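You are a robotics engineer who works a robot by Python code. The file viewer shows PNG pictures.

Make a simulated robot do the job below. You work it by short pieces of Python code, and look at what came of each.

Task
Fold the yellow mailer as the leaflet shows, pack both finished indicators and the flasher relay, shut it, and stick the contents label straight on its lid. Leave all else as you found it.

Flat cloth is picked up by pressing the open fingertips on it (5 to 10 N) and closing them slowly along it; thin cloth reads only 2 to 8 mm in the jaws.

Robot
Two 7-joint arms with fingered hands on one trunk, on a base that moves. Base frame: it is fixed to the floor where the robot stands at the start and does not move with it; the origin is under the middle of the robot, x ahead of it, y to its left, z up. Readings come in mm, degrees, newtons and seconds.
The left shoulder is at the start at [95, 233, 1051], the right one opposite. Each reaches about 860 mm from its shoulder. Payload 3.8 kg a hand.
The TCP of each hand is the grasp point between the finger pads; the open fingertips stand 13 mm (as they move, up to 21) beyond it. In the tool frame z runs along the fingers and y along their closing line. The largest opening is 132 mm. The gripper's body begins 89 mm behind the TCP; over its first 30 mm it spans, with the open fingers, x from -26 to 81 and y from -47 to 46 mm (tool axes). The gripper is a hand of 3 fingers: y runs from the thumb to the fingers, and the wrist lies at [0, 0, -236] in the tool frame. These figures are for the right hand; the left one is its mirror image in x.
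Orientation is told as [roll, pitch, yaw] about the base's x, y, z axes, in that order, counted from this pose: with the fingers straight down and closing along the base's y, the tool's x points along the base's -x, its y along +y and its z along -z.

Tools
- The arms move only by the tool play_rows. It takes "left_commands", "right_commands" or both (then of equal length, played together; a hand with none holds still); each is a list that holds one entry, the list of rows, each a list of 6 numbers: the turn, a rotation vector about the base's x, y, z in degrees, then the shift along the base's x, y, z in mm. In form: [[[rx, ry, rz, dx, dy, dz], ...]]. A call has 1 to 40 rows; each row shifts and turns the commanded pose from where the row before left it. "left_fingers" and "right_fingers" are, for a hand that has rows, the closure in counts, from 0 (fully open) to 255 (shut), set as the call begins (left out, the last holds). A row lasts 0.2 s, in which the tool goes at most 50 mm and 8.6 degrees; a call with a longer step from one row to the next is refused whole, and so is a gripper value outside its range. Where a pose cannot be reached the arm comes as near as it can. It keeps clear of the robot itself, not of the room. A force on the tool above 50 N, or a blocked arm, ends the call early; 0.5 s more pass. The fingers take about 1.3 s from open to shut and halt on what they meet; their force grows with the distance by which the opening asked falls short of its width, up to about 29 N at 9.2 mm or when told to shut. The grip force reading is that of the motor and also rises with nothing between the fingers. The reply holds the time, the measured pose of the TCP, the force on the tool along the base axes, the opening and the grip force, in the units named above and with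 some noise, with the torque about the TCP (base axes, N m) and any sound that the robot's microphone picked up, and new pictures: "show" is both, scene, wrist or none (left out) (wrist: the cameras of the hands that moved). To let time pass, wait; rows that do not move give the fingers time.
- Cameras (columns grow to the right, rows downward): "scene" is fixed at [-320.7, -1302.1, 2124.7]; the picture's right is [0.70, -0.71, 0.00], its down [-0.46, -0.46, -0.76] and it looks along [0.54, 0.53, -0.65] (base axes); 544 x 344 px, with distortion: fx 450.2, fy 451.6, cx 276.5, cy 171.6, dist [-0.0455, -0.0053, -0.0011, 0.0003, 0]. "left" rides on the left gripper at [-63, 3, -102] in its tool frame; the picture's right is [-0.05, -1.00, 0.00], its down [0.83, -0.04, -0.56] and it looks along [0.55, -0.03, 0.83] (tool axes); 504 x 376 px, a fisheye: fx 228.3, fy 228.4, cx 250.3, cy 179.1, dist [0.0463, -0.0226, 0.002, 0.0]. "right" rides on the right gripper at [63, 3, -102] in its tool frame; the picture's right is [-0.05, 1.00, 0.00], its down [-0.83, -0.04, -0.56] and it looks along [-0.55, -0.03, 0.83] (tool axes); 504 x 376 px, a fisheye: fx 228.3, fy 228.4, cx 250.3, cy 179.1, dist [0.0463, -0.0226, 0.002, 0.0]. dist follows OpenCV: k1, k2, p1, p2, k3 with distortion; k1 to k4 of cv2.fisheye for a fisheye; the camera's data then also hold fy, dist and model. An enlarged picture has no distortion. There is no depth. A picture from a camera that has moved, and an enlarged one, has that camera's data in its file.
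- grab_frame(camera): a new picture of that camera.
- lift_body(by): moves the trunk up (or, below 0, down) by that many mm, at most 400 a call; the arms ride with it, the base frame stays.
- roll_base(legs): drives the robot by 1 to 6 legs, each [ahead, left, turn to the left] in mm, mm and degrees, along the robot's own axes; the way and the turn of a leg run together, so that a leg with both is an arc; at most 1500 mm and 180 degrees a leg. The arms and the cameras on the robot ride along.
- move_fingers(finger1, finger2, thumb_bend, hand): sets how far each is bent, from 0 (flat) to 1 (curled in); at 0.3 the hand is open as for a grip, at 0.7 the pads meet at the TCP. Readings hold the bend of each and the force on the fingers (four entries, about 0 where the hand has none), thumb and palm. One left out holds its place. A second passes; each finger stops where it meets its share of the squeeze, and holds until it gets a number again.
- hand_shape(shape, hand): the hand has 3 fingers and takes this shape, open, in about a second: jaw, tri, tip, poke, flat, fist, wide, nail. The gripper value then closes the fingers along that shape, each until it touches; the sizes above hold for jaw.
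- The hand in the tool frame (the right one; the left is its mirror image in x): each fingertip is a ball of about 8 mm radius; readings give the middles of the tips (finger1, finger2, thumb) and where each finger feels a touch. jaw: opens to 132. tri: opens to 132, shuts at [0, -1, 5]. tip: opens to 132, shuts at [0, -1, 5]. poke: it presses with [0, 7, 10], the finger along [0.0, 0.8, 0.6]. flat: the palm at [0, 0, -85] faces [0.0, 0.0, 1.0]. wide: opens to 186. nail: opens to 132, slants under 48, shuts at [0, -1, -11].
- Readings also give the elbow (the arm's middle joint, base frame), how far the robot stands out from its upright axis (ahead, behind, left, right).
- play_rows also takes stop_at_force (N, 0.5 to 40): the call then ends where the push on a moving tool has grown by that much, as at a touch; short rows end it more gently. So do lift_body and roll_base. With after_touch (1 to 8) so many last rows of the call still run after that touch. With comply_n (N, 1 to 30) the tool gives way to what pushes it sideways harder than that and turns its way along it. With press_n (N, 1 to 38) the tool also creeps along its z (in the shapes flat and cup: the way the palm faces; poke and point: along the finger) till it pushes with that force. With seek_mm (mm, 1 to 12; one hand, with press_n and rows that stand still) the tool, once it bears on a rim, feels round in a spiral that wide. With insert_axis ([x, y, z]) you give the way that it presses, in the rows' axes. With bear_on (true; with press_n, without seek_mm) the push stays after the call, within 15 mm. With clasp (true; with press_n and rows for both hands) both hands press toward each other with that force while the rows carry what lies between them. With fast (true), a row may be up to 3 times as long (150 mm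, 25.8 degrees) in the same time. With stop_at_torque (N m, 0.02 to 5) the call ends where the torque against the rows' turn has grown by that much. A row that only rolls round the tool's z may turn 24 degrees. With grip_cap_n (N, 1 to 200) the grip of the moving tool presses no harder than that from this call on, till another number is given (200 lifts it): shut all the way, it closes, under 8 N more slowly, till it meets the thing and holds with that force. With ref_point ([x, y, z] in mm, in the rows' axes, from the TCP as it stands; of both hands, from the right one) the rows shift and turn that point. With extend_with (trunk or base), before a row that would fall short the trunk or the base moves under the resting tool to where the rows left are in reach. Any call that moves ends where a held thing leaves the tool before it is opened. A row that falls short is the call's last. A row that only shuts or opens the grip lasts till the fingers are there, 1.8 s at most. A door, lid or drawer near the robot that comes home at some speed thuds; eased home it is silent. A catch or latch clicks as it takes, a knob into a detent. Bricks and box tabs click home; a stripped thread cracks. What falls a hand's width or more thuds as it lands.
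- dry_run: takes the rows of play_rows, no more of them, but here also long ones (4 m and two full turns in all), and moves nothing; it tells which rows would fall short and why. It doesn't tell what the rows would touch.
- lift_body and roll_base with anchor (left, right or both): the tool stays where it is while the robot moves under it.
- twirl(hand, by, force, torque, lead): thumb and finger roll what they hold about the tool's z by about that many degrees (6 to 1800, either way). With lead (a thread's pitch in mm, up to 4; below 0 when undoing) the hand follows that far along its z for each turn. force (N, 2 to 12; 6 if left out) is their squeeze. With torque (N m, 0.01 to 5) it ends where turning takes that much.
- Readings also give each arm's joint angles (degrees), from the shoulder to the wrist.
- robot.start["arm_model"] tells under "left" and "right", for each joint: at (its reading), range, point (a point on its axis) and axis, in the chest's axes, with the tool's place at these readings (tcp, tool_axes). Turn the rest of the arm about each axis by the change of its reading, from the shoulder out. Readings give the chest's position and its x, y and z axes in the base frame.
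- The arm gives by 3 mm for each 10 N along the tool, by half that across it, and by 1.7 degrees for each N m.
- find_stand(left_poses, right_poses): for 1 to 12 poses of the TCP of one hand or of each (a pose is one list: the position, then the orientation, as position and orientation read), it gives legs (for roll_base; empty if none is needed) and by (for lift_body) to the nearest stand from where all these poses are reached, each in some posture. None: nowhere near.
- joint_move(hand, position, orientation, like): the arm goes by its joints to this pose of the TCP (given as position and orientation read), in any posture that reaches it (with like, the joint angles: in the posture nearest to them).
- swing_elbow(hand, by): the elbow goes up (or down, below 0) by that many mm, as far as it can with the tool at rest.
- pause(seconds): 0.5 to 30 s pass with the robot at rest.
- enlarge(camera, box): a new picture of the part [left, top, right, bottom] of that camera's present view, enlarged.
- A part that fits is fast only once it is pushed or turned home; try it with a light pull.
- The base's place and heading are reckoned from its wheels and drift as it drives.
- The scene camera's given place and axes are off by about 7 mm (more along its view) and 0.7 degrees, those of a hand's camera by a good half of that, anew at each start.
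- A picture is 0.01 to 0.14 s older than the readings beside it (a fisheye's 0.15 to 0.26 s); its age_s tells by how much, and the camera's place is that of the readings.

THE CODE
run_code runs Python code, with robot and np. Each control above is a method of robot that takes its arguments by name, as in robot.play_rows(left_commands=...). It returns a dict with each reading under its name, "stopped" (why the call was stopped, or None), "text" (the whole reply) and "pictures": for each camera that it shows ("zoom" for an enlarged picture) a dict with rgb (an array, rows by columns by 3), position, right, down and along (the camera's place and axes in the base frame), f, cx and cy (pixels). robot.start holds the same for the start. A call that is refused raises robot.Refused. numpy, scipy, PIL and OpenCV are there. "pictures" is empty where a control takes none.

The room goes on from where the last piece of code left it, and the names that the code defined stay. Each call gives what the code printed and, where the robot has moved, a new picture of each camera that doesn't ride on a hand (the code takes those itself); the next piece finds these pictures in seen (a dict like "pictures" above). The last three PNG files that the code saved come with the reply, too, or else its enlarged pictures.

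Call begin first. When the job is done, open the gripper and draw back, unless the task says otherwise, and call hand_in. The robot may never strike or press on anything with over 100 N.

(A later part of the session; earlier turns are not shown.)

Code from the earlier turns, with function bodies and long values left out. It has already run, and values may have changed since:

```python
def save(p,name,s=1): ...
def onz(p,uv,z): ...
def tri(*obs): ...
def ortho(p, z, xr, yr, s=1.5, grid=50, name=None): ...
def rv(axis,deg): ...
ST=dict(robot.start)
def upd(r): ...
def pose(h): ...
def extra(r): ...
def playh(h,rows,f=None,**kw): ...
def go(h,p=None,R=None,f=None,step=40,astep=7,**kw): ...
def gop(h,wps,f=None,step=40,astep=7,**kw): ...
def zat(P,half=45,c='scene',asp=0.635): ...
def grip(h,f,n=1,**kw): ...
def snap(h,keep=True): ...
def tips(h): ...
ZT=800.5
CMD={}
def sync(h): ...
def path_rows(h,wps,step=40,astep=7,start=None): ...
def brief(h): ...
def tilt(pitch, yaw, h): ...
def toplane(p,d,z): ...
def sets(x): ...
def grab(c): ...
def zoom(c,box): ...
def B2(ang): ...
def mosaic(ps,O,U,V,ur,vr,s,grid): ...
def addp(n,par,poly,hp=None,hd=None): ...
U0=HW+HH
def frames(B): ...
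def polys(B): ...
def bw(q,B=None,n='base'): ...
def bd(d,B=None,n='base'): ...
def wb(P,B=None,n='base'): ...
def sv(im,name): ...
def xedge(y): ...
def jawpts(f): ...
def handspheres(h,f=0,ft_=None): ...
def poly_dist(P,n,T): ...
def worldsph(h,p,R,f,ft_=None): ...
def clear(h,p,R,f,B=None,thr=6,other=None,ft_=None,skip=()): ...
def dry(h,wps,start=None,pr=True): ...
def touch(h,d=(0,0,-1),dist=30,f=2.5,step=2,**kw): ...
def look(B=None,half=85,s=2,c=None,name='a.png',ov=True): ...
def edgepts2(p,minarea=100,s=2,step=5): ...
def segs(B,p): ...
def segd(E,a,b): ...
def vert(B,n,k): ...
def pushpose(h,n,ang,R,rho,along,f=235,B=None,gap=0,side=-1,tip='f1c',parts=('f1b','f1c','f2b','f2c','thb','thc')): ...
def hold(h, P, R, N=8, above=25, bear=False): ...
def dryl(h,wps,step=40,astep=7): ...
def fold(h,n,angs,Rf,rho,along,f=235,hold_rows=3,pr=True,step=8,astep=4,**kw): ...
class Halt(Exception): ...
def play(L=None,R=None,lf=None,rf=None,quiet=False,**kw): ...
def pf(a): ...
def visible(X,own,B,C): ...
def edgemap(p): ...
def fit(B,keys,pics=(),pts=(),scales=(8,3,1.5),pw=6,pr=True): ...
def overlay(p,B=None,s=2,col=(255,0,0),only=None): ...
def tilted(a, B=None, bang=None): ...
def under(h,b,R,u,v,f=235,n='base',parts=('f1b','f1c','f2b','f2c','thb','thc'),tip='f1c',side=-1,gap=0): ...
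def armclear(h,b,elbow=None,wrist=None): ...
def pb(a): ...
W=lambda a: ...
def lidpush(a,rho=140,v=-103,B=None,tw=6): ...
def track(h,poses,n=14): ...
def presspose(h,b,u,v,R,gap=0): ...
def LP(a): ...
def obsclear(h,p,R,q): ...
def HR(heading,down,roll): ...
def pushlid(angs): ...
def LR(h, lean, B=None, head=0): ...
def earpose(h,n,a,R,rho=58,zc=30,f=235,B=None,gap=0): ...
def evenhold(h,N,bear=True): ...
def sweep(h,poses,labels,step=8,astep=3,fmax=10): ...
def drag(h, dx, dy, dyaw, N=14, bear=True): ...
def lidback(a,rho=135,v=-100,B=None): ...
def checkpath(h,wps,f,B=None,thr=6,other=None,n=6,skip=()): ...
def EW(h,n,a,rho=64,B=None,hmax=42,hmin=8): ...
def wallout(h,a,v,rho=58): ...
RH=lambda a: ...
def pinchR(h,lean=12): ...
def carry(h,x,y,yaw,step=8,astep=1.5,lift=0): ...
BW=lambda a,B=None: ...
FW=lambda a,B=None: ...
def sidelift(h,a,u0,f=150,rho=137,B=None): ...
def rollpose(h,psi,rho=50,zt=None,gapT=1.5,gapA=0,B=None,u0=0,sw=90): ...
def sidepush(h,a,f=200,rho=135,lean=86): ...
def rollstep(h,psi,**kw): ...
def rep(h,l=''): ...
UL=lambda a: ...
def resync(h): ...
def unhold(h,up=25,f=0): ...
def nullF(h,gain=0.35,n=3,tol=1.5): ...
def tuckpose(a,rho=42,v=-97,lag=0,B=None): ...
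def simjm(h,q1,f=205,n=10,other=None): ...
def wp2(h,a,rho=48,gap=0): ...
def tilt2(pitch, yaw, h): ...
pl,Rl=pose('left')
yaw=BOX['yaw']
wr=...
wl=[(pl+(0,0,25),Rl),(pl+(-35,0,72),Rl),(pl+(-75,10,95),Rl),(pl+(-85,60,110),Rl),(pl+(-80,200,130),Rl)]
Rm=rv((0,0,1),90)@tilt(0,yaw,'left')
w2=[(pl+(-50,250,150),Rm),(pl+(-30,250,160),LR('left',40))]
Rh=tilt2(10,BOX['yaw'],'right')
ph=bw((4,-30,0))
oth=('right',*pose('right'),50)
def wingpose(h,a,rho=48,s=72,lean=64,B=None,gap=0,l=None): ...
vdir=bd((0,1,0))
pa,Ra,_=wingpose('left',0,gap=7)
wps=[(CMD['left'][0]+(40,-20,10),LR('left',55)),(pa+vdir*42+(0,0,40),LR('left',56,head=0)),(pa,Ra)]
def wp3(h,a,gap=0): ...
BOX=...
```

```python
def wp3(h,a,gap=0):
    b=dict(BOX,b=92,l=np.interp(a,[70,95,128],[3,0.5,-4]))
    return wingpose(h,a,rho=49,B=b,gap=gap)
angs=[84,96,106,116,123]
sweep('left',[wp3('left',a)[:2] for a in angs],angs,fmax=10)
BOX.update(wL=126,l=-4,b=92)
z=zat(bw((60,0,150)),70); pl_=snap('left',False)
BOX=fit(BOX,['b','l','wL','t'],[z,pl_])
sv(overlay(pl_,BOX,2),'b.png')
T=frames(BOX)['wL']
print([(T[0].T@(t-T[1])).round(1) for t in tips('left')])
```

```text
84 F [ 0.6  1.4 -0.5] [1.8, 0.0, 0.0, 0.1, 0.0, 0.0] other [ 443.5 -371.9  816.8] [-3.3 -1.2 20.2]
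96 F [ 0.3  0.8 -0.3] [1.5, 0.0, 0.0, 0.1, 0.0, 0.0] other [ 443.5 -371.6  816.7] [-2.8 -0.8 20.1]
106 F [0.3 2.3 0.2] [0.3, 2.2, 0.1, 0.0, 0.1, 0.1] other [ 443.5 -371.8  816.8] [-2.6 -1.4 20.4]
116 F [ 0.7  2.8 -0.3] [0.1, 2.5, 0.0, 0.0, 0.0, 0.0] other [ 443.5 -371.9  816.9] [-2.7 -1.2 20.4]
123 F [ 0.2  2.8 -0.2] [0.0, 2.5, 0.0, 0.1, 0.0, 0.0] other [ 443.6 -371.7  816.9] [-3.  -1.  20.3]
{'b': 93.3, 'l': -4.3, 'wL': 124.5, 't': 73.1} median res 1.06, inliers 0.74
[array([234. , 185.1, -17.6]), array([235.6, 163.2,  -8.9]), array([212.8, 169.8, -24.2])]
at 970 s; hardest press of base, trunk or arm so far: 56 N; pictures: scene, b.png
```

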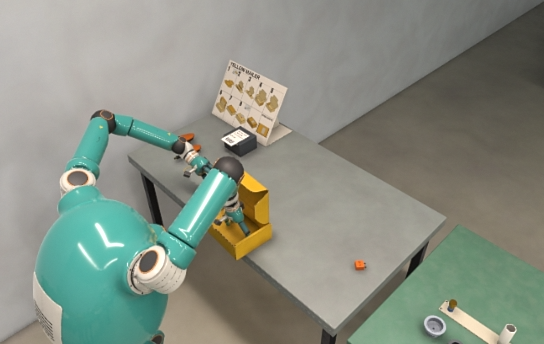

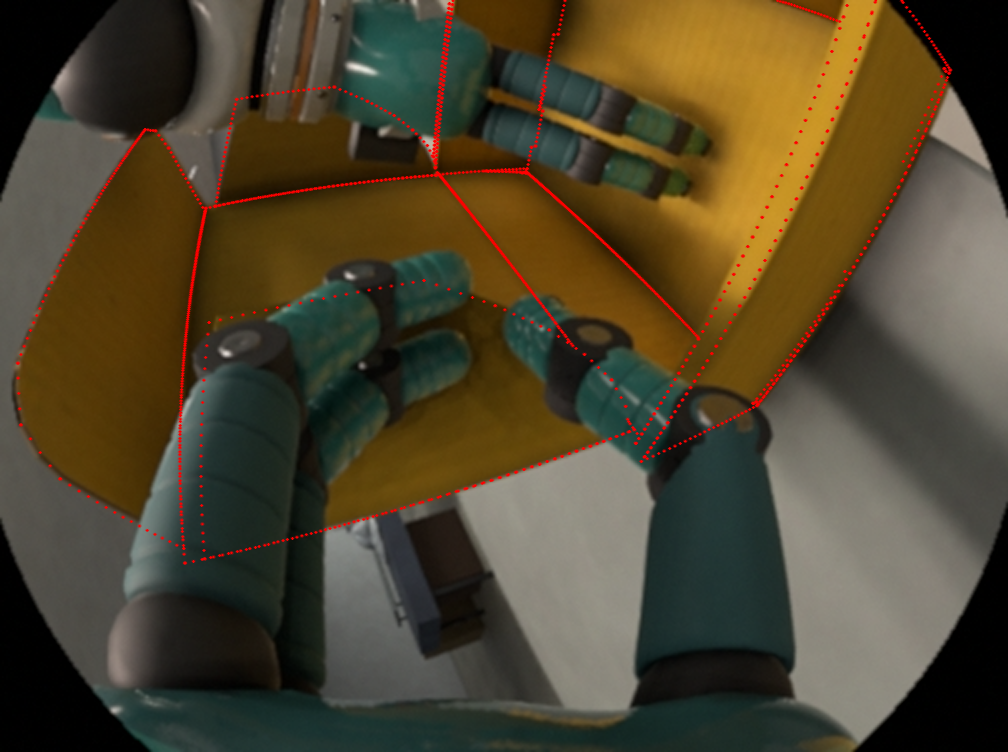

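```python
sweep('left',[wp3('left',127)[:2]],[127],fmax=10)
wps=[wp3('left',a)[:2] for a in (110,95,85)]+[wp3('left',80,gap=60)[:2]]
gop('left',wps,step=10,astep=4); resync('left')
BOX.update(wL=88,l=-2,b=91)
pr_,Rr=pose('right')
wr=[(pr_+(0,0,25),Rr),(pr_+(-15,0,75),Rr),(pr_+(-45,-5,115),Rr),(bw((-70,-190,160)),LR('right',25))]
checkpath('right',wr,50,thr=8)
if dry('right',wr):
    unhold('right',25,50); gop('right',wr[1:],step=25); resync('right')
z=zat(bw((60,0,150)),70); pl_=snap('left',False); pr=snap('right',False)
BOX=fit(BOX,['x','y','yaw','b','l','wL','wR','t','f'],[z,pl_,pr])
sv(overlay(pl_,BOX,2),'b.png'); sv(overlay(z,BOX,2),'a.png')
```

```text
127 F [-0.2  2.4  0.3] [0.0, 2.3, 0.0, 0.0, 0.1, 0.1] other [ 443.7 -371.8  816.4] [-2.4 -1.2 18.8]
L p [ 506.2 -146.8  943.7] err [ 0.1 -0.2  1.1] o [ 64.    0.3 179.8] F [ 0.1  0.3 -0.1] w 7.4 ff [0.0, 0.0, 0.0, 0.0, 0.0, 0.1] q [97, 69, -106, 70, 3, 66, 68]
  near 0 0.17 base/f1c:4.1 base/thc:5.2 table/f1c:6.6 table/thc:7.7
  near 0 0.83 t/wrist:8
every row is in reach
R p [ 356.2 -524.7  960.7] err [ 0.8  1.3 -1.3] o [24.9 -0.3 -5.6] F [-0.3 -0.5  1.1] w 105.3 ff [0.0, 0.1, 0.0, 0.0, 0.1, 0.0] q [136, 82, -128, 124, -56, 41, 137]
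{'x': 441.4, 'y': -343.6, 'yaw': -5.6, 'b': 91.9, 'l': -3.5, 'wL': 88.6, 'wR': 92.0, 't': 71.6, 'f': 86.0} median res 1.09, inliers 0.78
at 982 s; hardest press of base, trunk or arm so far: 56 N; pictures: scene, b.png, a.png
```

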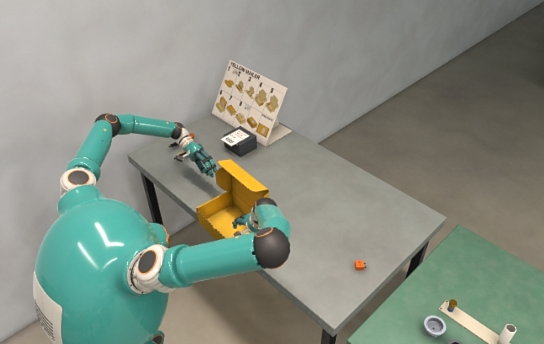

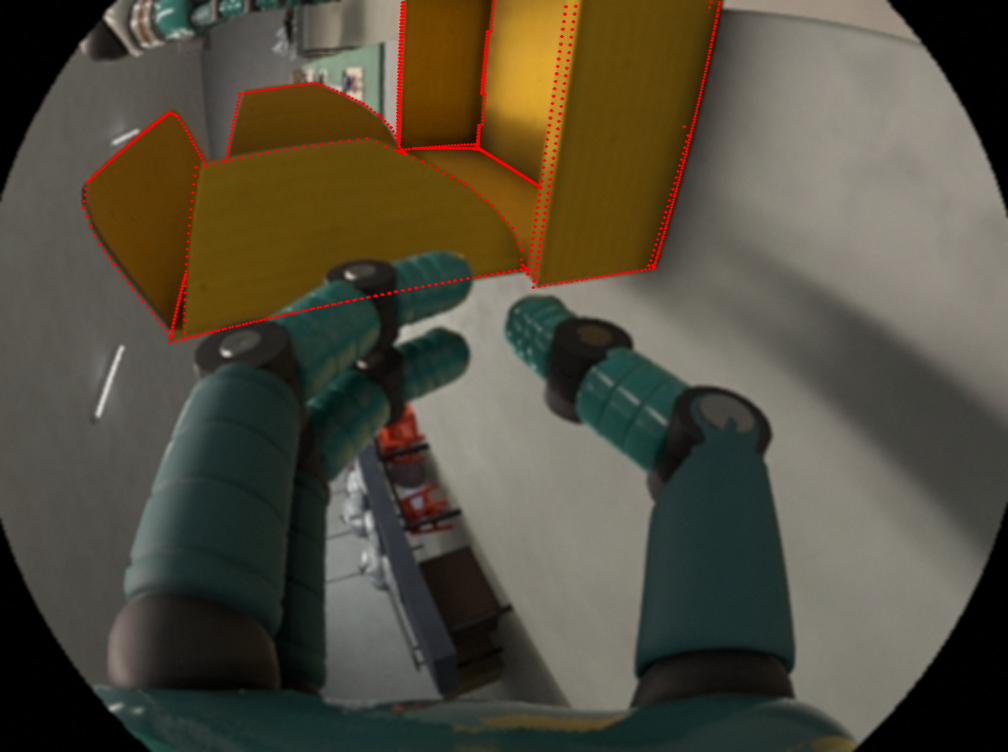

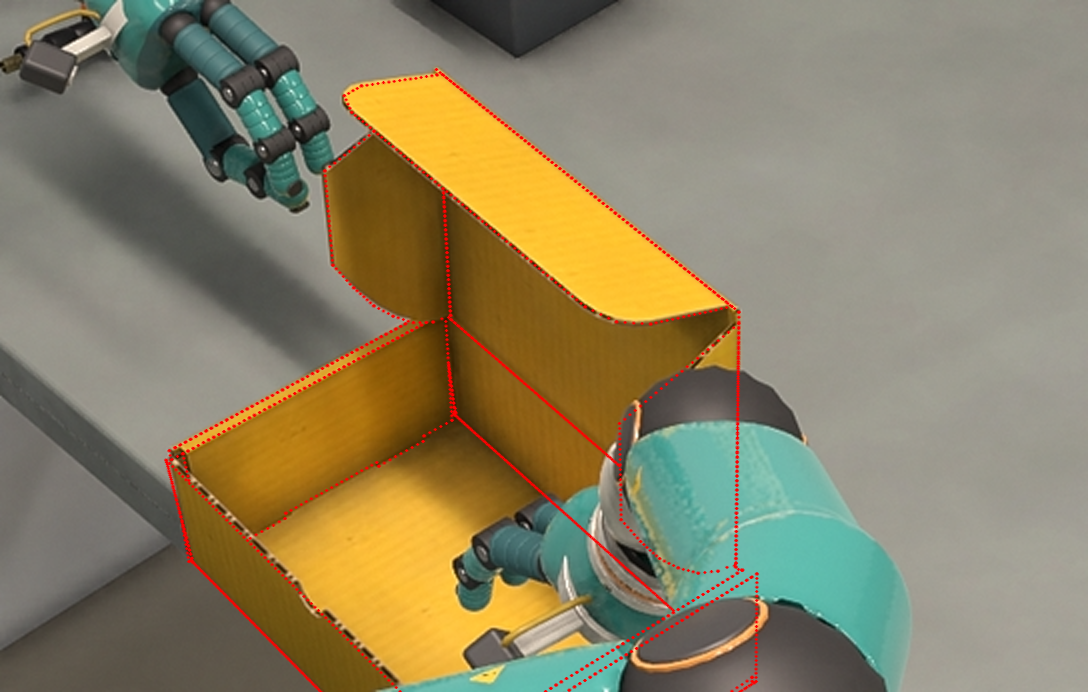

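```python
print(robot.start['stands out'],ST['stands out'])
def pushfront(x,y,yaw,gap=0,h='right'):
    b=dict(BOX,x=x,y=y,yaw=yaw,f=89)
    R=tilt2(6,yaw+5.7,h)
    S,nm=handspheres(h,50); W=S[:,:3]@R.T
    p=bw((-84,0,50),b); U=bd((1,0,0),b)
    m=(W[:,2]+50<80)
    d=((W@U)+S[:,3]+1)[m].max()
    return p-U*(d+gap),R,b
p1,R1,b=pushfront(BOX['x'],BOX['y'],BOX['yaw'],gap=14)
wr=[(bw((-110,-90,170)),LR('right',15)),(p1+(0,0,90),R1),(p1,R1)]
checkpath('right',wr,50,thr=8)
ws=[pushfront(x,-345,yw) for x,yw in ((441.4,-5.6),(460,-2),(475,0),(493,0))]
for p,R,b in ws: print(p,clear('right',p,R,50,b,thr=8))
dry('right',wr+[w[:2] for w in ws])
```

```text
[521.0, 280.0, 299.0, 622.0] [605.0, 280.0, 533.0, 552.0]
[ 342.3 -335.3  852. ] f/f2b:0.6 f/f2c:-0.6 f/thb:0.2 f/thc:-0.8
[ 360.5 -341.5  852. ] f/f2b:0.6 f/f2c:-0.6 f/thb:0.2 f/thc:-0.8
[ 375.4 -345.   852. ] f/f2b:0.6 f/f2c:-0.6 f/thb:0.2 f/thc:-0.8
[ 393.4 -345.   852. ] f/f2b:0.6 f/f2c:-0.6 f/thb:0.2 f/thc:-0.8
every row is in reach
at 982 s; hardest press of base, trunk or arm so far: 56 N; pictures: scene
```

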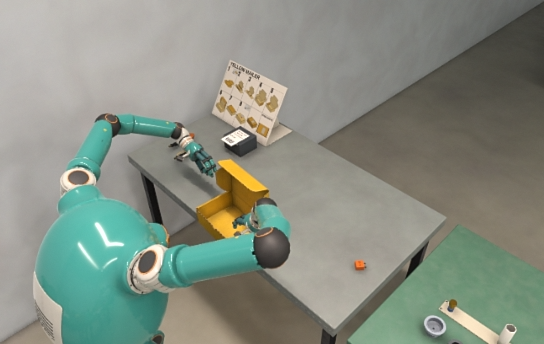

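```python
go('left',(470,-30,1000),LR('left',30),f=60)
gop('right',wr,step=25)
sweep('right',[w[:2] for w in ws],[0,1,2,3],step=5,astep=1.5,fmax=6)
p,R=CMD['right']
gop('right',[(p+(-15,0,0),R),(p+(-20,0,110),R)],step=20); resync('right')
BOX.update(x=493,y=-345,yaw=0)
z=zat(bw((40,0,120)),70); pr=snap('right',False)
BOX=fit(BOX,['x','y','yaw','b','l','wL','wR','t','f'],[z,pr])
sv(overlay(pr,BOX,2),'b.png'); sv(overlay(z,BOX,2),'a.png')
```

```text
L p [471.1 -26.4 997.9] err [ 1.1  3.6 -2.1] o [ 30.1  -0.5 174.3] F [-0.9  0.4 -0.6] w 99.0 ff [0.1, 0.0, 0.1, 0.1, 0.1, 0.0] q [122, 80, -120, 77, -31, 73, 87]
R p [ 328.  -332.9  852.3] err [-0.4 -0.4  0.3] o [ 0.1 -5.5  0. ] F [-0.1  0.8  1. ] w 105.3 ff [0.1, 0.0, 0.1, 0.0, 0.0, 0.1] q [149, 13, -137, 111, -52, 22, 174]
0 F [ 0.   0.1 -0. ] [0.0, 0.1, 0.0, 0.1, 0.0, 0.0] other [470.9 -26.3 998.2] [ 0.5  0.3 -0.1]
1 F [-0.1 -0.1 -0.4] [0.1, 0.0, 0.1, 0.0, 0.2, 0.0] other [470.9 -26.3 998.2] [ 0.5 -0.1  0.3]
2 F [-0.1 -0.4 -0.4] [0.1, 0.0, 0.1, 0.0, 0.3, 0.1] other [470.9 -26.4 998.2] [ 0.2 -0.3 -0.4]
3 F [-0.1  0.6  0.2] [0.0, 0.2, 0.0, 0.1, 0.1, 0.0] other [470.9 -26.4 998.2] [-0.3 -0.2 -0. ]
R p [ 372.3 -347.9  962.7] err [-1.1 -2.9  0.7] o [ 0.3 -5.5  5.8] F [-1.   0.3  0.5] w 105.3 ff [0.1, 0.0, 0.0, 0.0, 0.0, 0.0] q [154, 28, -132, 106, -42, 40, 151]
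{'x': 496.0, 'y': -345.2, 'yaw': 1.3, 'b': 92.0, 'l': -2.9, 'wL': 87.3, 'wR': 86.6, 't': 70.5, 'f': 86.8} median res 0.62, inliers 0.92
at 995 s; hardest press of base, trunk or arm so far: 56 N; pictures: scene, b.png, a.png
```

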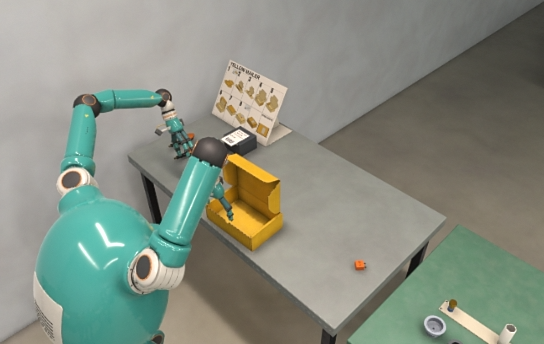

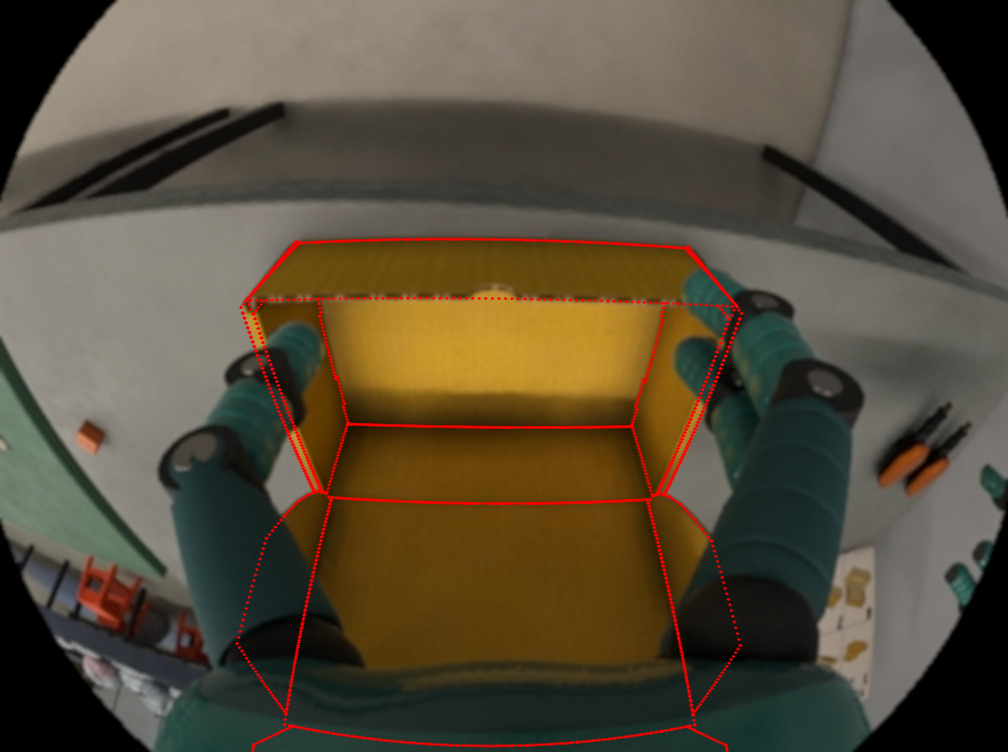

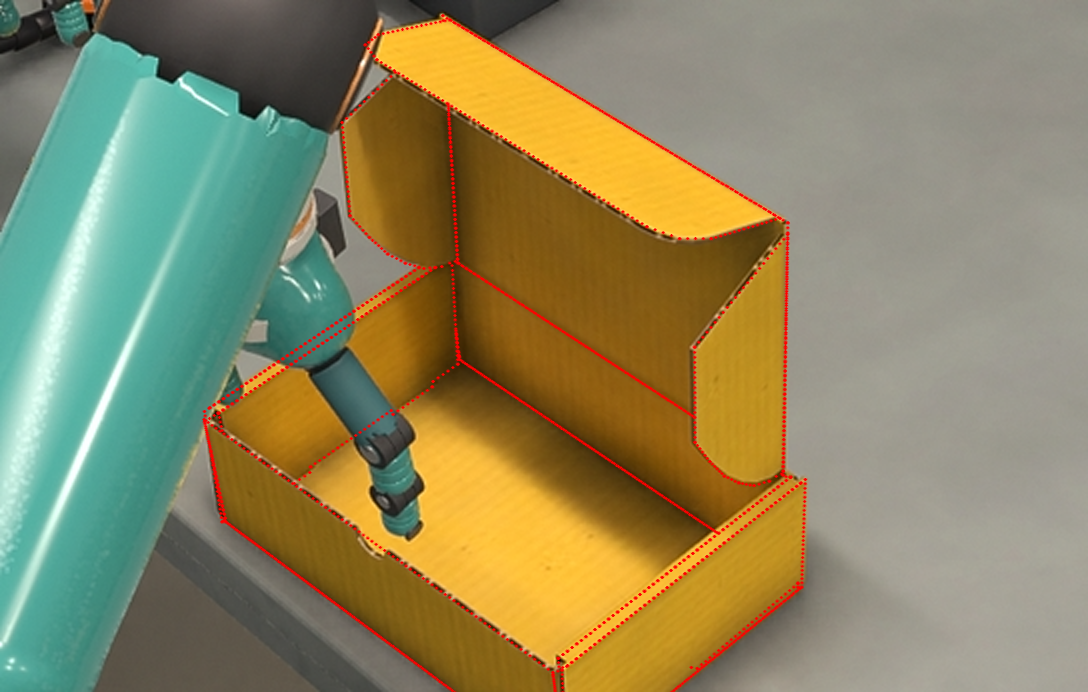

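```python
Rp=LR('right',20)
w=[(np.array([330,-480,1010.]),Rp),(np.array([290,-680,1020.]),Rp)]
if dry('right',w): gop('right',w)
Rl=tilt(15,0,'left')
w=[(np.array([450,-80,1010.]),rv((0,0,1),90)@tilt(0,0,'left')),(np.array([470,-120,1010.]),Rl)]
checkpath('left',w,60,thr=30)
if dry('left',w): gop('left',w)
print(ST['left_elbow'],ST['right_elbow'],ST['stands out'])
print([k for k in ST.keys() if not k.startswith(('left','right'))])
```

```text
every row is in reach
R p [ 289.  -680.  1021.1] err [-1.   0.   1.1] o [20.   0.   1.3] F [ 0.4  0.  -1.1] w 105.3 ff [0.0, 0.0, 0.2, 0.1, 0.0, 0.0] q [141, 114, -119, 123, -59, 78, 119]
every row is in reach
L p [ 471.4 -118.8 1010.8] err [1.4 1.2 0.8] o [ -0.1 -15.4   0.4] F [-0.3  0.3 -0.5] w 99.2 ff [0.0, 0.0, 0.0, 0.1, 0.0, 0.0] q [130, 75, -108, 109, -81, 66, -32]
[214.0, 96.6, 1304.1] [22.0, -893.3, 1241.4] [573.0, 280.0, 522.0, 620.0]
['stopped', 'text', 't', 'trunk travel left (down, up)', 'robot x, y, heading', 'stands out', 'chest position', 'chest axes', 'pictures', 'arm_model', 'the left forearm leant on something, up to 63 N', 'hardest press of base, trunk or arm so far', 'stops so far', 'stopped in row 4 (left hand)', 'stopped in row 20 (right hand)', 'stopped in row 6 (left hand)', 'stopped in row 3 (left hand)', 'stopped in row 1 (left hand)', 'stopped in row 2 (left hand)', 'stopped in row 4 (right hand)', 'heard', 'stopped in row 5 (left hand)']
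at 1004 s; hardest press of base, trunk or arm so far: 56 N; pictures: scene
```

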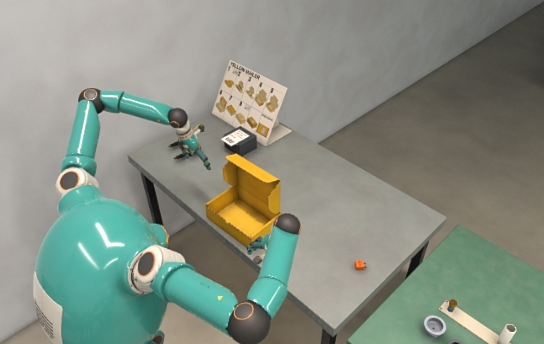

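```python
print(ST['robot x, y, heading'])
def drive(legs,**kw):
    r=upd(robot.roll_base(legs=legs,**kw)); extra(r); sync('left'); sync('right')
    print('base',ST['robot x, y, heading'],r['stopped']); brief('left'); brief('right'); print('elbows',ST['left_elbow'],ST['right_elbow'])
drive([[0,250,0],[90,0,0]])
pi1=snap('left',False); save(pi1,'b.png',2)
ortho(pi1,ZT+15,(480,800),(80,380),s=2.5,grid=20,name='a.png');
```

```text
[-53.7, -348.6, -0.1]
base [44.9, -97.4, -0.4] None
L p [ 573.2  130.  1008.1] err [0. 0. 0.] o [  0.  -15.    0.1] F [-0.4  0.1  0.7] w 99.2 ff [0.0, 0.0, 0.0, 0.0, 0.0, 0.0] q [130, 75, -108, 109, -81, 66, -32]
R p [ 388.8 -429.7 1017.5] err [0. 0. 0.] o [19.9  0.4  1.1] F [1.  0.7 0. ] w 105.3 ff [0.0, 0.0, 0.0, 0.0, 0.0, 0.0] q [143, 114, -121, 123, -59, 78, 119]
elbows [308.9, 346.0, 1304.3] [120.1, -641.8, 1243.6]
at 1007 s; hardest press of base, trunk or arm so far: 56 N; pictures: scene, b.png, a.png
```

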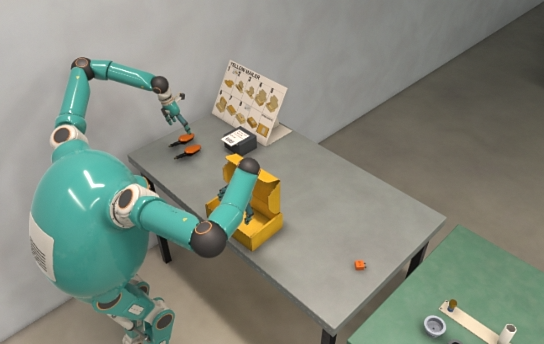

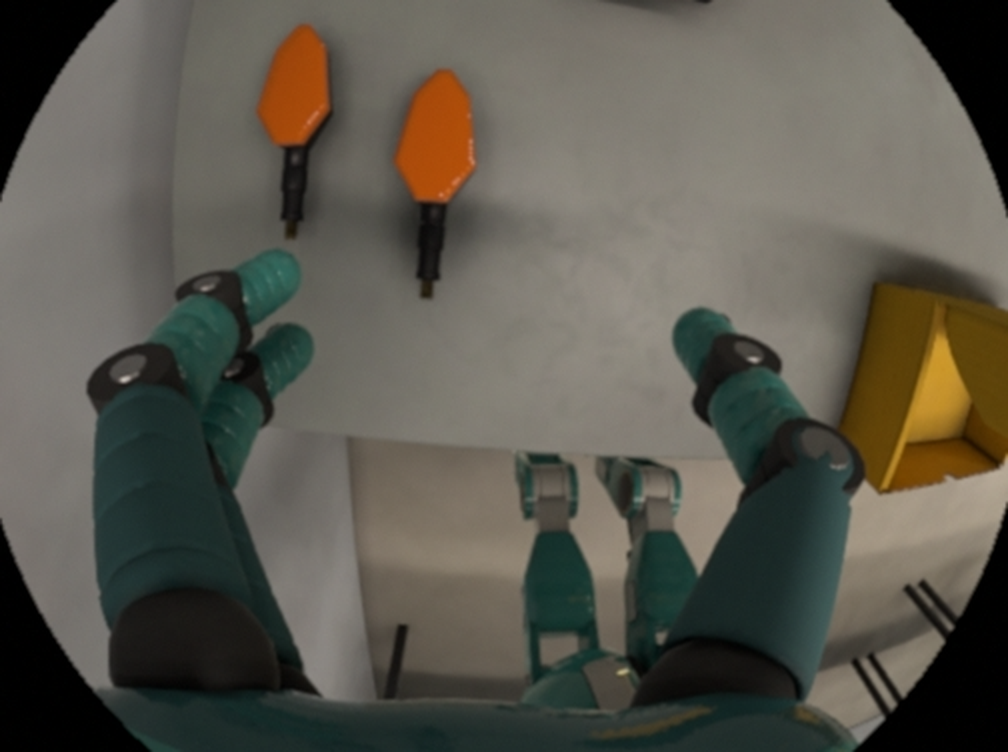

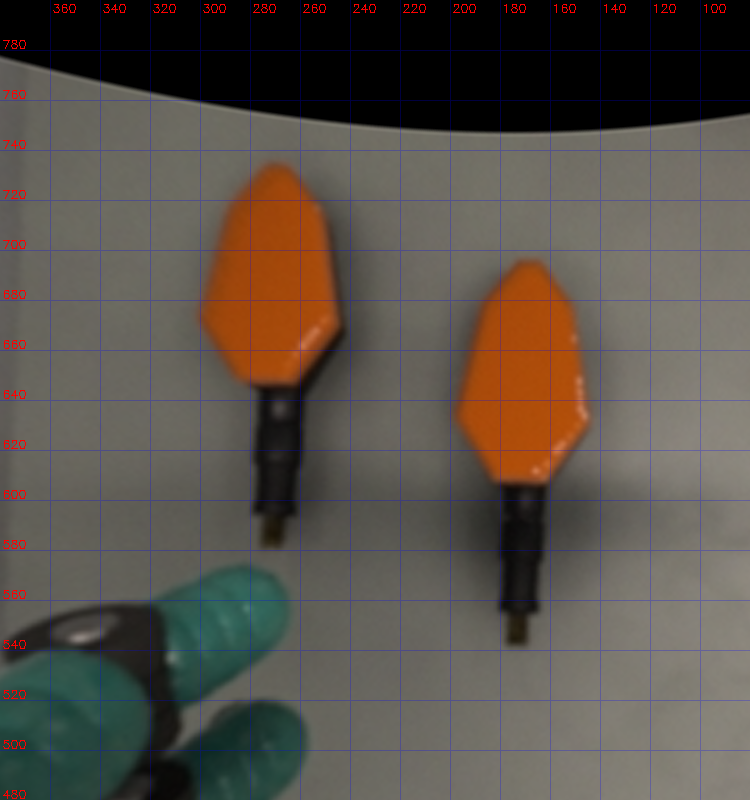

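```python
zi=zat(np.array([640,220,815.]),30); save(zi,'a.png',2)
w=[(np.array([600,70,900.]),tilt(15,0,'left'))]
if dry('left',w): gop('left',w)
pi2=snap('left',False); save(pi2,'b.png',2)
ortho(pi2,ZT+15,(480,800),(80,380),s=2.5,grid=20,name='c.png');print(ST['left_elbow'])
```

```text
every row is in reach
L p [596.2  69.  902.8] err [-3.8 -1.   2.8] o [ -0.1 -15.4   0.2] F [ 0.1 -0.1  0.3] w 99.2 ff [0.0, 0.0, 0.0, 0.1, 0.1, 0.0] q [119, 59, -110, 102, -90, 56, -21]
[376.9, 286.8, 1264.1]
at 1009 s; hardest press of base, trunk or arm so far: 56 N; pictures: scene, a.png, b.png, c.png
```

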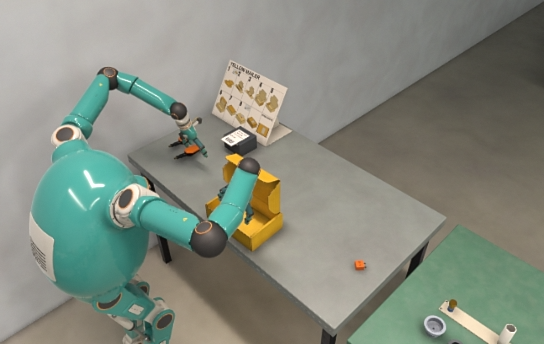

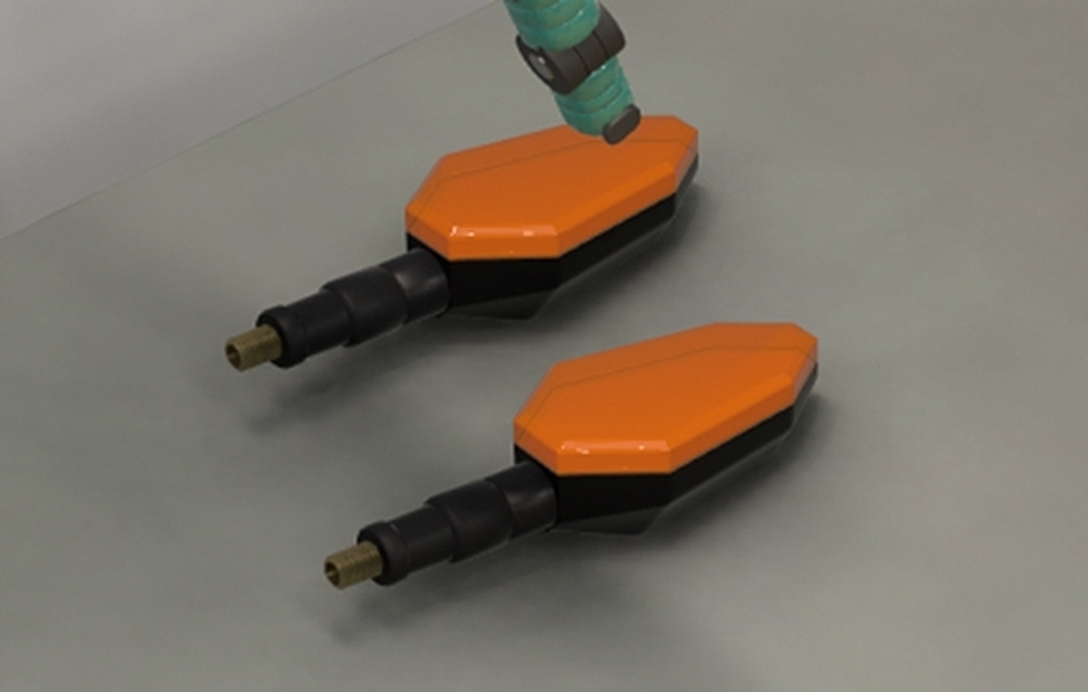

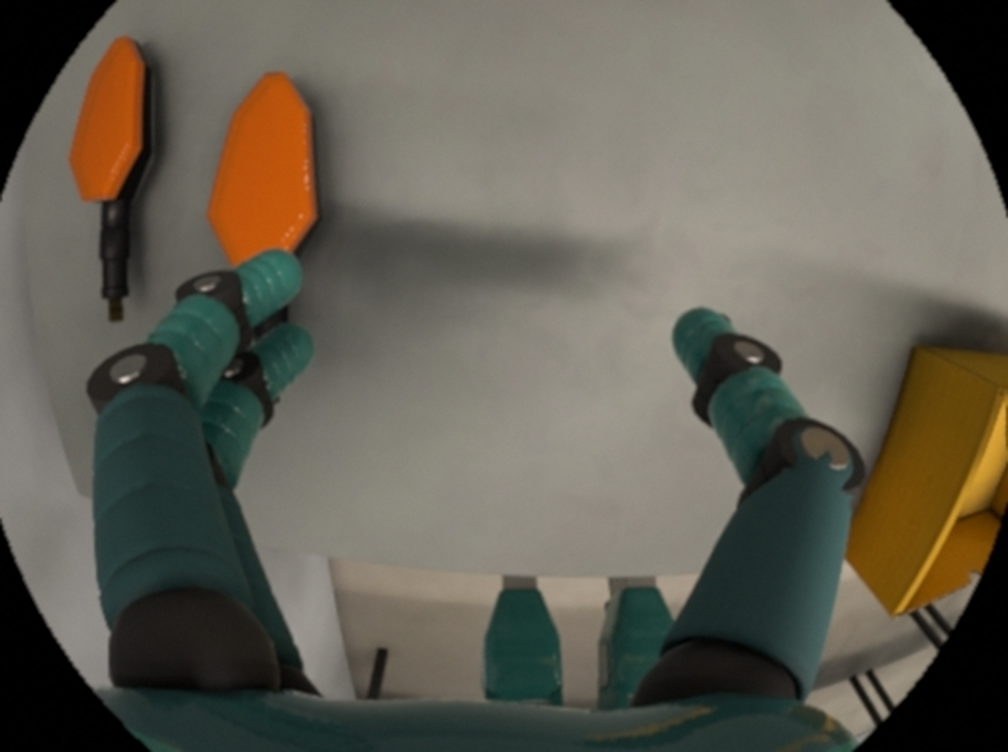

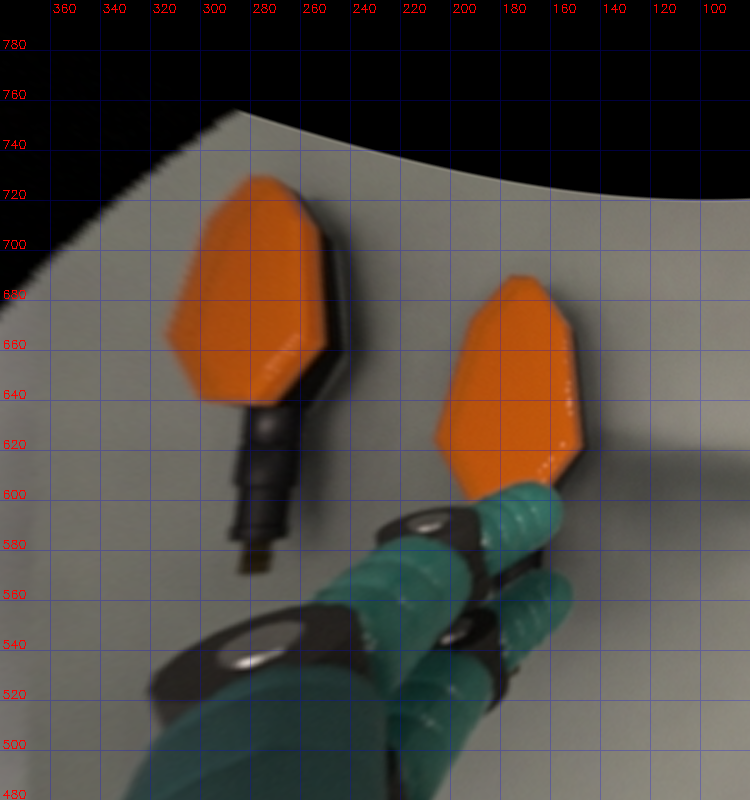

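```python
h2=lambda u,v:((u+0.5)/2-0.5,(v+0.5)/2-0.5)
pts={'Atip':((444,70),(276,73),(806,330)),'Al':((396,163),(209,213),(553,366)),'Ar':((476,165),(317,218),(670,470)),'Btip':((304,26),(126,37),(686,122)),'Bl':((258,113),(70,160),(442,158)),'Br':((330,108),(143,148),(557,254)),'Bstud':((291,238),(115,320),(235,353))}
for k,(a,b,c) in pts.items():
    print(k,tri((pi1,h2(*a)),(pi2,h2(*b))),tri((pi1,h2(*a)),(zi,h2(*c))))
print(tri((pi1,h2(426,297)),(zi,h2(335,571))))
print(pi1['tcp'][0],pi2['tcp'][0])
sv(overlay(pi2,BOX,2),'b.png')
```

```text
Atip (array([690.6, 167.7, 821. ]), [2.9797883619574614, 2.9797883619577004]) (array([690.1, 168.8, 822.5]), [3.3025268421777083, 3.3025268421780325])
Al (array([627.9, 191.3, 836.1]), [2.3102511627736146, 2.3102511627733437]) (array([627.9, 195.4, 829.2]), [3.548231403044602, 3.548231403044674])
Ar (array([626.1, 141.6, 833.3]), [4.621631930591061, 4.621631930591193]) (array([627.8, 145.8, 821.6]), [4.305805580439243, 4.305805580439186])
Btip (array([728.9, 266.9, 819.4]), [2.361685562850772, 2.361685562850718]) (array([725.9, 265.6, 824.9]), [3.386236010301513, 3.386236010301751])
Bl (array([663.7, 286.5, 837. ]), [2.8610525849362967, 2.8610525849362802]) (array([666. , 295. , 827.3]), [3.766935567616614, 3.7669355676165246])
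Br (array([663.9, 238.7, 827.9]), [3.8763531568589533, 3.87635315685879]) (array([665.8, 244. , 821.5]), [4.15442006366563, 4.154420063665565])
Bstud (array([579.6, 261. , 834. ]), [3.5916849757485707, 3.5916849757485143]) (array([579.2, 272.7, 818. ]), [3.5916702687967694, 3.591670268796726])
(array([540.8, 175.1, 819.7]), [3.4841789460654944, 3.484178946065589])
[ 572.   130.6 1008.8] [596.3  69.2 902.6]
at 1009 s; hardest press of base, trunk or arm so far: 56 N; pictures: b.png
```

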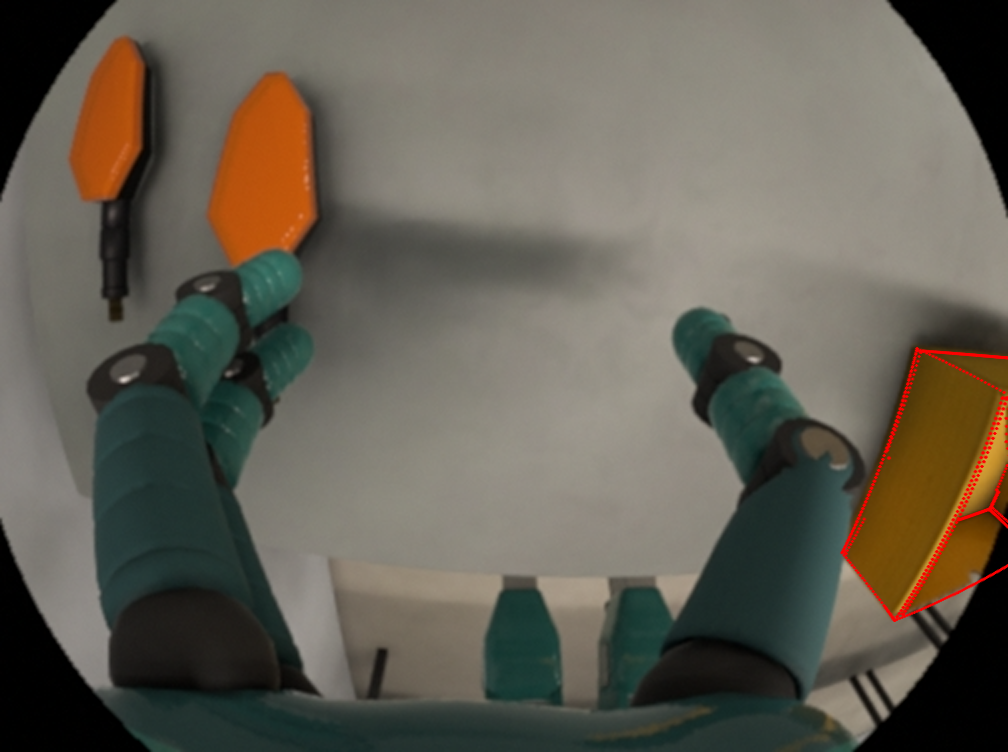

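```python
go('right',(340,-600,1020),LR('right',25))
def Rind(head,lam=12,pitch=12):
    # head: heading of the lamp's long axis (stud -> tip); lam: lean toward the thumb's side
    return rv((0,0,1),head)@rv((1,0,0),lam)@tilt(pitch,0,'left')
RA=Rind(-2); print(RA[:,2])
gA=np.array([583,172,819.])
go('left',gA-RA[:,2]*95,RA,f=185)
upd(robot.pause(seconds=1.0))
pi3=snap('left',False); save(pi3,'b.png',2)
ortho(pi3,ZT+20,(520,740),(120,320),s=4,grid=20,name='a.png');print(ST['left_elbow'])
for u,lam in((35,19),(-25,12)):
    R=Rind(BOX['yaw']-90,lam); p=bw((u,8,18))-R[:,2]*4.5
    print(p,clear('left',p,R,185,thr=20))
    dry('left',[(gA+(0,0,170),RA),(bw((-60,200,190)),Rind(-60)),(bw((-75,10,170)),R),(p+(-25,0,70),R),(p,R)])
```

```text
R p [ 337.1 -602.7 1023.1] err [-2.9 -2.7  3.1] o [25.2 -0.6  1.2] F [-0.3 -0.1  0.3] w 105.3 ff [0.1, 0.1, 0.1, 0.0, 0.0, 0.0] q [139, 130, -117, 99, -60, 98, 87]
[ 0.2  0.2 -1. ]
L p [560.  153.7 912.8] err [-2.6  0.3  2.9] o [ 12.2 -12.1  -4.6] F [ 0.2 -1.  -0.3] w 47.9 ff [0.0, 0.1, 0.0, 0.0, 0.0, 0.1] q [122, 66, -116, 110, -93, 64, -25]
[349.6, 319.8, 1284.0]
[ 529.4 -335.5  824.2] base/f1c:19.2 base/f2c:14.5 base/thb:13.7 base/thc:0.4 b/f1a:6.6 b/f1b:7.5 b/f1c:8.5 b/f2a:5 b/f2b:6 b/f2c:7.1 l/f1a:6.5 l/f1b:7.5 l/f2a:5.2 l/f2b:6.2 t/wrist:17.5 table/f2c:17 table/thb:16.2 table/thc:2.9
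every row is in reach
[ 469.9 -336.9  824.3] base/f1c:16.3 base/f2c:11.4 base/thb:18.7 base/thc:3.7 f/tha:-9.9 f/thb:-8.9 f/thc:11.4 table/f1c:18.8 table/f2c:13.9 table/thc:6.2
every row is in reach
at 1014 s; hardest press of base, trunk or arm so far: 56 N; pictures: scene, b.png, a.png
```

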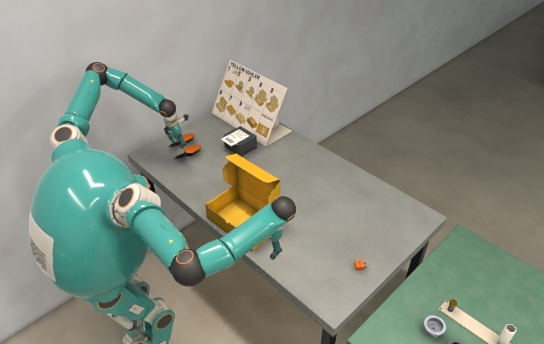

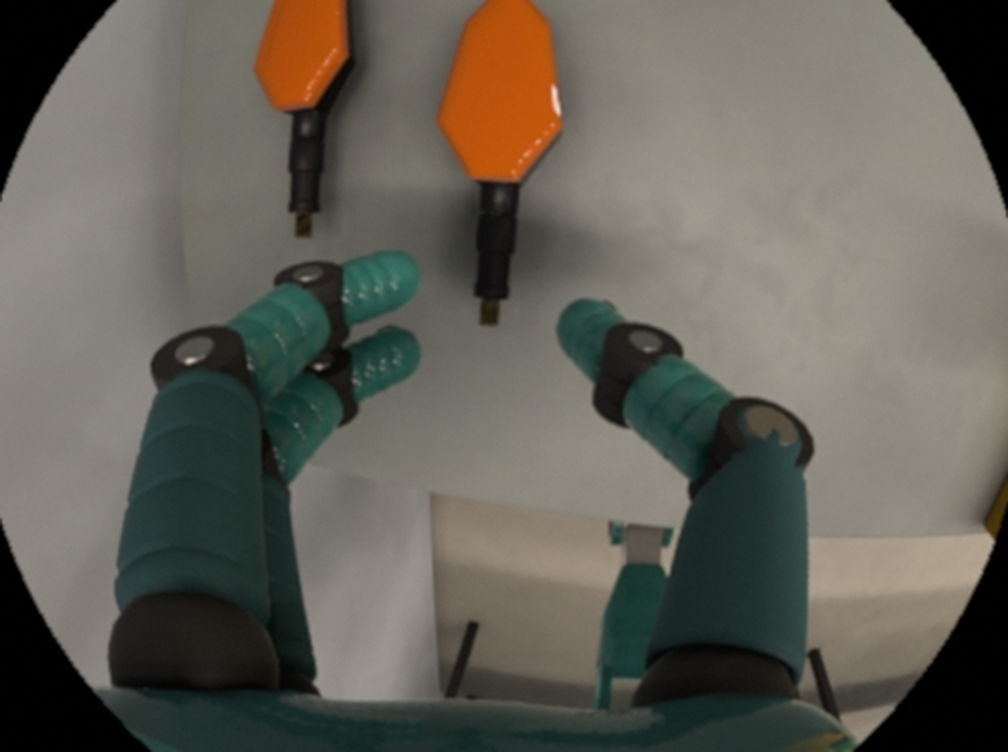

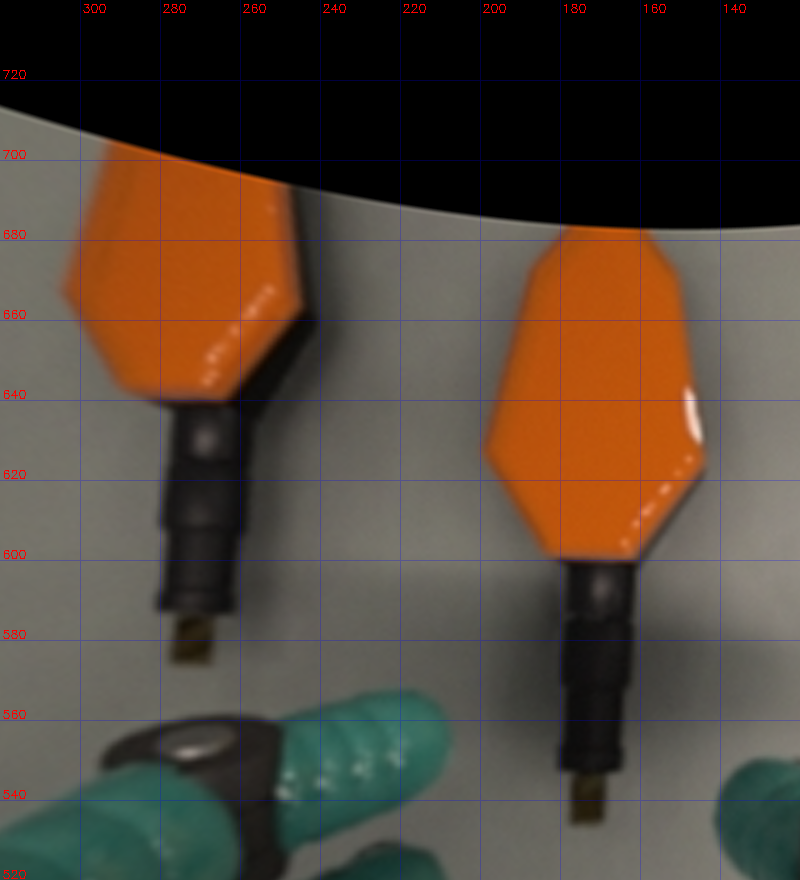

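```python
for k,a,b in (('Bstud',(115,320),(303,236)),('Al',(209,213),(440,120)),('Ar',(317,218),(563,127)),('Bl',(70,160),(255,68)),('Bfl',(115,296),(305,211))):
    print(k,tri((pi2,h2(*a)),(pi3,h2(*b))))
for zz in (815,818,821): print(zz,onz(pi3,h2(489,324),zz),onz(pi3,h2(496,235),zz),onz(pi3,h2(499,185),zz))
print(ST['left_grip_width'])
for u,lam in((38,19),(38,22),(36,20),(-19,5),(-19,3),(-17,5)):
    R=Rind(BOX['yaw']-90,lam); p=bw((u,8,18))-R[:,2]*4.5
    print(u,lam,clear('left',p,R,200,thr=20,skip=('base',)))
```

```text
Bstud (array([574.6, 267.4, 826.9]), [0.5117913592753411, 0.5117913592751006])
Al (array([625.7, 193.3, 832.4]), [0.10471417903846163, 0.10471417903847594])
Ar (array([622.5, 142.2, 828.7]), [0.949312953090557, 0.9493129530906269])
Bl (array([662.4, 291.6, 832.8]), [0.8719157758600573, 0.8719157758601993])
Bfl (array([587.1, 266.9, 824.9]), [0.40588577929479974, 0.4058857792950225])
815 [532.7 174.3 815. ] [575.6 171.9 815. ] [598.4 171.1 815. ]
818 [533.7 173.6 818. ] [575.9 171.2 818. ] [598.4 170.5 818. ]
821 [534.6 172.9 821. ] [576.2 170.6 821. ] [598.4 169.9 821. ]
35.4
38 19 b/f1a:4.9 b/f1b:5.9 b/f1c:8.4 b/f2a:3.4 b/f2b:4.4 b/f2c:6.9 l/f1a:4.9 l/f1b:5.9 l/f2a:3.8 l/f2b:4.8 t/wrist:14.8 table/f2c:15.8 table/thb:17 table/thc:4.1
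38 22 b/f1a:8.2 b/f1b:9 b/f1c:9.7 b/f2a:6.3 b/f2b:7.3 b/f2c:8 l/f1a:8.1 l/f1b:9.1 l/f2a:6.4 l/f2b:7.4 table/f2c:17 table/thb:15 table/thc:3
36 20 b/f1a:8 b/f1b:9 b/f1c:10.8 b/f2a:6.4 b/f2b:7.4 b/f2c:9.3 l/f1a:8 l/f1b:9 l/f2a:6.6 l/f2b:7.6 table/f2c:16.2 table/thb:16.4 table/thc:3.8
-19 5 f/tha:2 f/thb:3 t/wrist:11.5 table/f1c:15.4 table/f2c:10.4 table/thc:9.9
-19 3 f/tha:3.6 f/thb:4.6 t/wrist:3.4 table/f1c:14.7 table/f2c:9.7 table/thc:10.7
-17 5 f/tha:4 f/thb:5 t/wrist:9.5 table/f1c:15.4 table/f2c:10.4 table/thc:9.9
at 1014 s; hardest press of base, trunk or arm so far: 56 N; pictures: none, as the robot has not moved
```

```python
RA=Rind(-2.5,12,12)
G=np.array([576,171,818.]); gA=G-RA[:,2]*4.5
print(clear('left',gA,RA,185,thr=10))
go('left',gA-RA[:,2]*35,RA,step=20)
playh('left',path_rows('left',[(gA,RA)],5,3)+[[0]*6]*2,stop_at_force=4)
pg=snap('left',False); save(pg,'a.png',2)
grip('left',255,n=2,grip_cap_n=18)
print(ST['left_grip_width'],ST['left_finger forces'])
go('left',CMD['left'][0]+(0,0,30),step=8)
upd(robot.pause(seconds=0.6)); brief('left')
pg=snap('left',False); save(pg,'b.png',2)
```

```text
table/thc:4.2
L p [565.9 162.7 858.5] err [-1.5 -0.6  2.7] o [ 12.2 -12.2  -5. ] F [-0.1  0.  -0.2] w 35.4 ff [0.0, 0.1, 0.1, 0.0, 0.0, 0.0] q [116, 64, -117, 107, -99, 59, -23]
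L p [572.8 170.2 824.8] err [-2.2  0.1  2.5] o [ 12.2 -12.2  -5. ] F [-0.   0.2  0.1] w 35.4 ff [0.0, 0.1, 0.0, 0.0, 0.0, 0.0] q [114, 62, -119, 104, -102, 56, -23]
L p [572.8 170.4 824.9] err [-2.2  0.3  2.6] o [ 12.2 -12.2  -5. ] F [-0.1 -0.2 -0. ] w 13.8 ff [9.2, 7.4, 0.1, 0.0, 16.4, 0.0] q [114, 62, -119, 104, -102, 56, -23]
13.8 [9.2, 7.4, 0.1, 0.0, 16.4, 0.0]
L p [571.  170.1 855. ] err [-4.  -0.   2.7] o [ 12.2 -12.1  -5. ] F [ 0.9 -0.3 -1.4] w 13.8 ff [8.4, 6.9, 0.0, 0.0, 16.3, 0.0] q [117, 64, -118, 106, -99, 59, -25]
L p [571.1 169.9 855. ] err [-3.9 -0.2  2.7] o [ 12.2 -12.1  -5. ] F [ 0.1  0.1 -0.5] w 13.8 ff [8.4, 6.9, 0.0, 0.0, 16.3, 0.0] q [117, 64, -118, 106, -99, 59, -25]
at 1021 s; hardest press of base, trunk or arm so far: 56 N; pictures: scene, a.png, b.png
```

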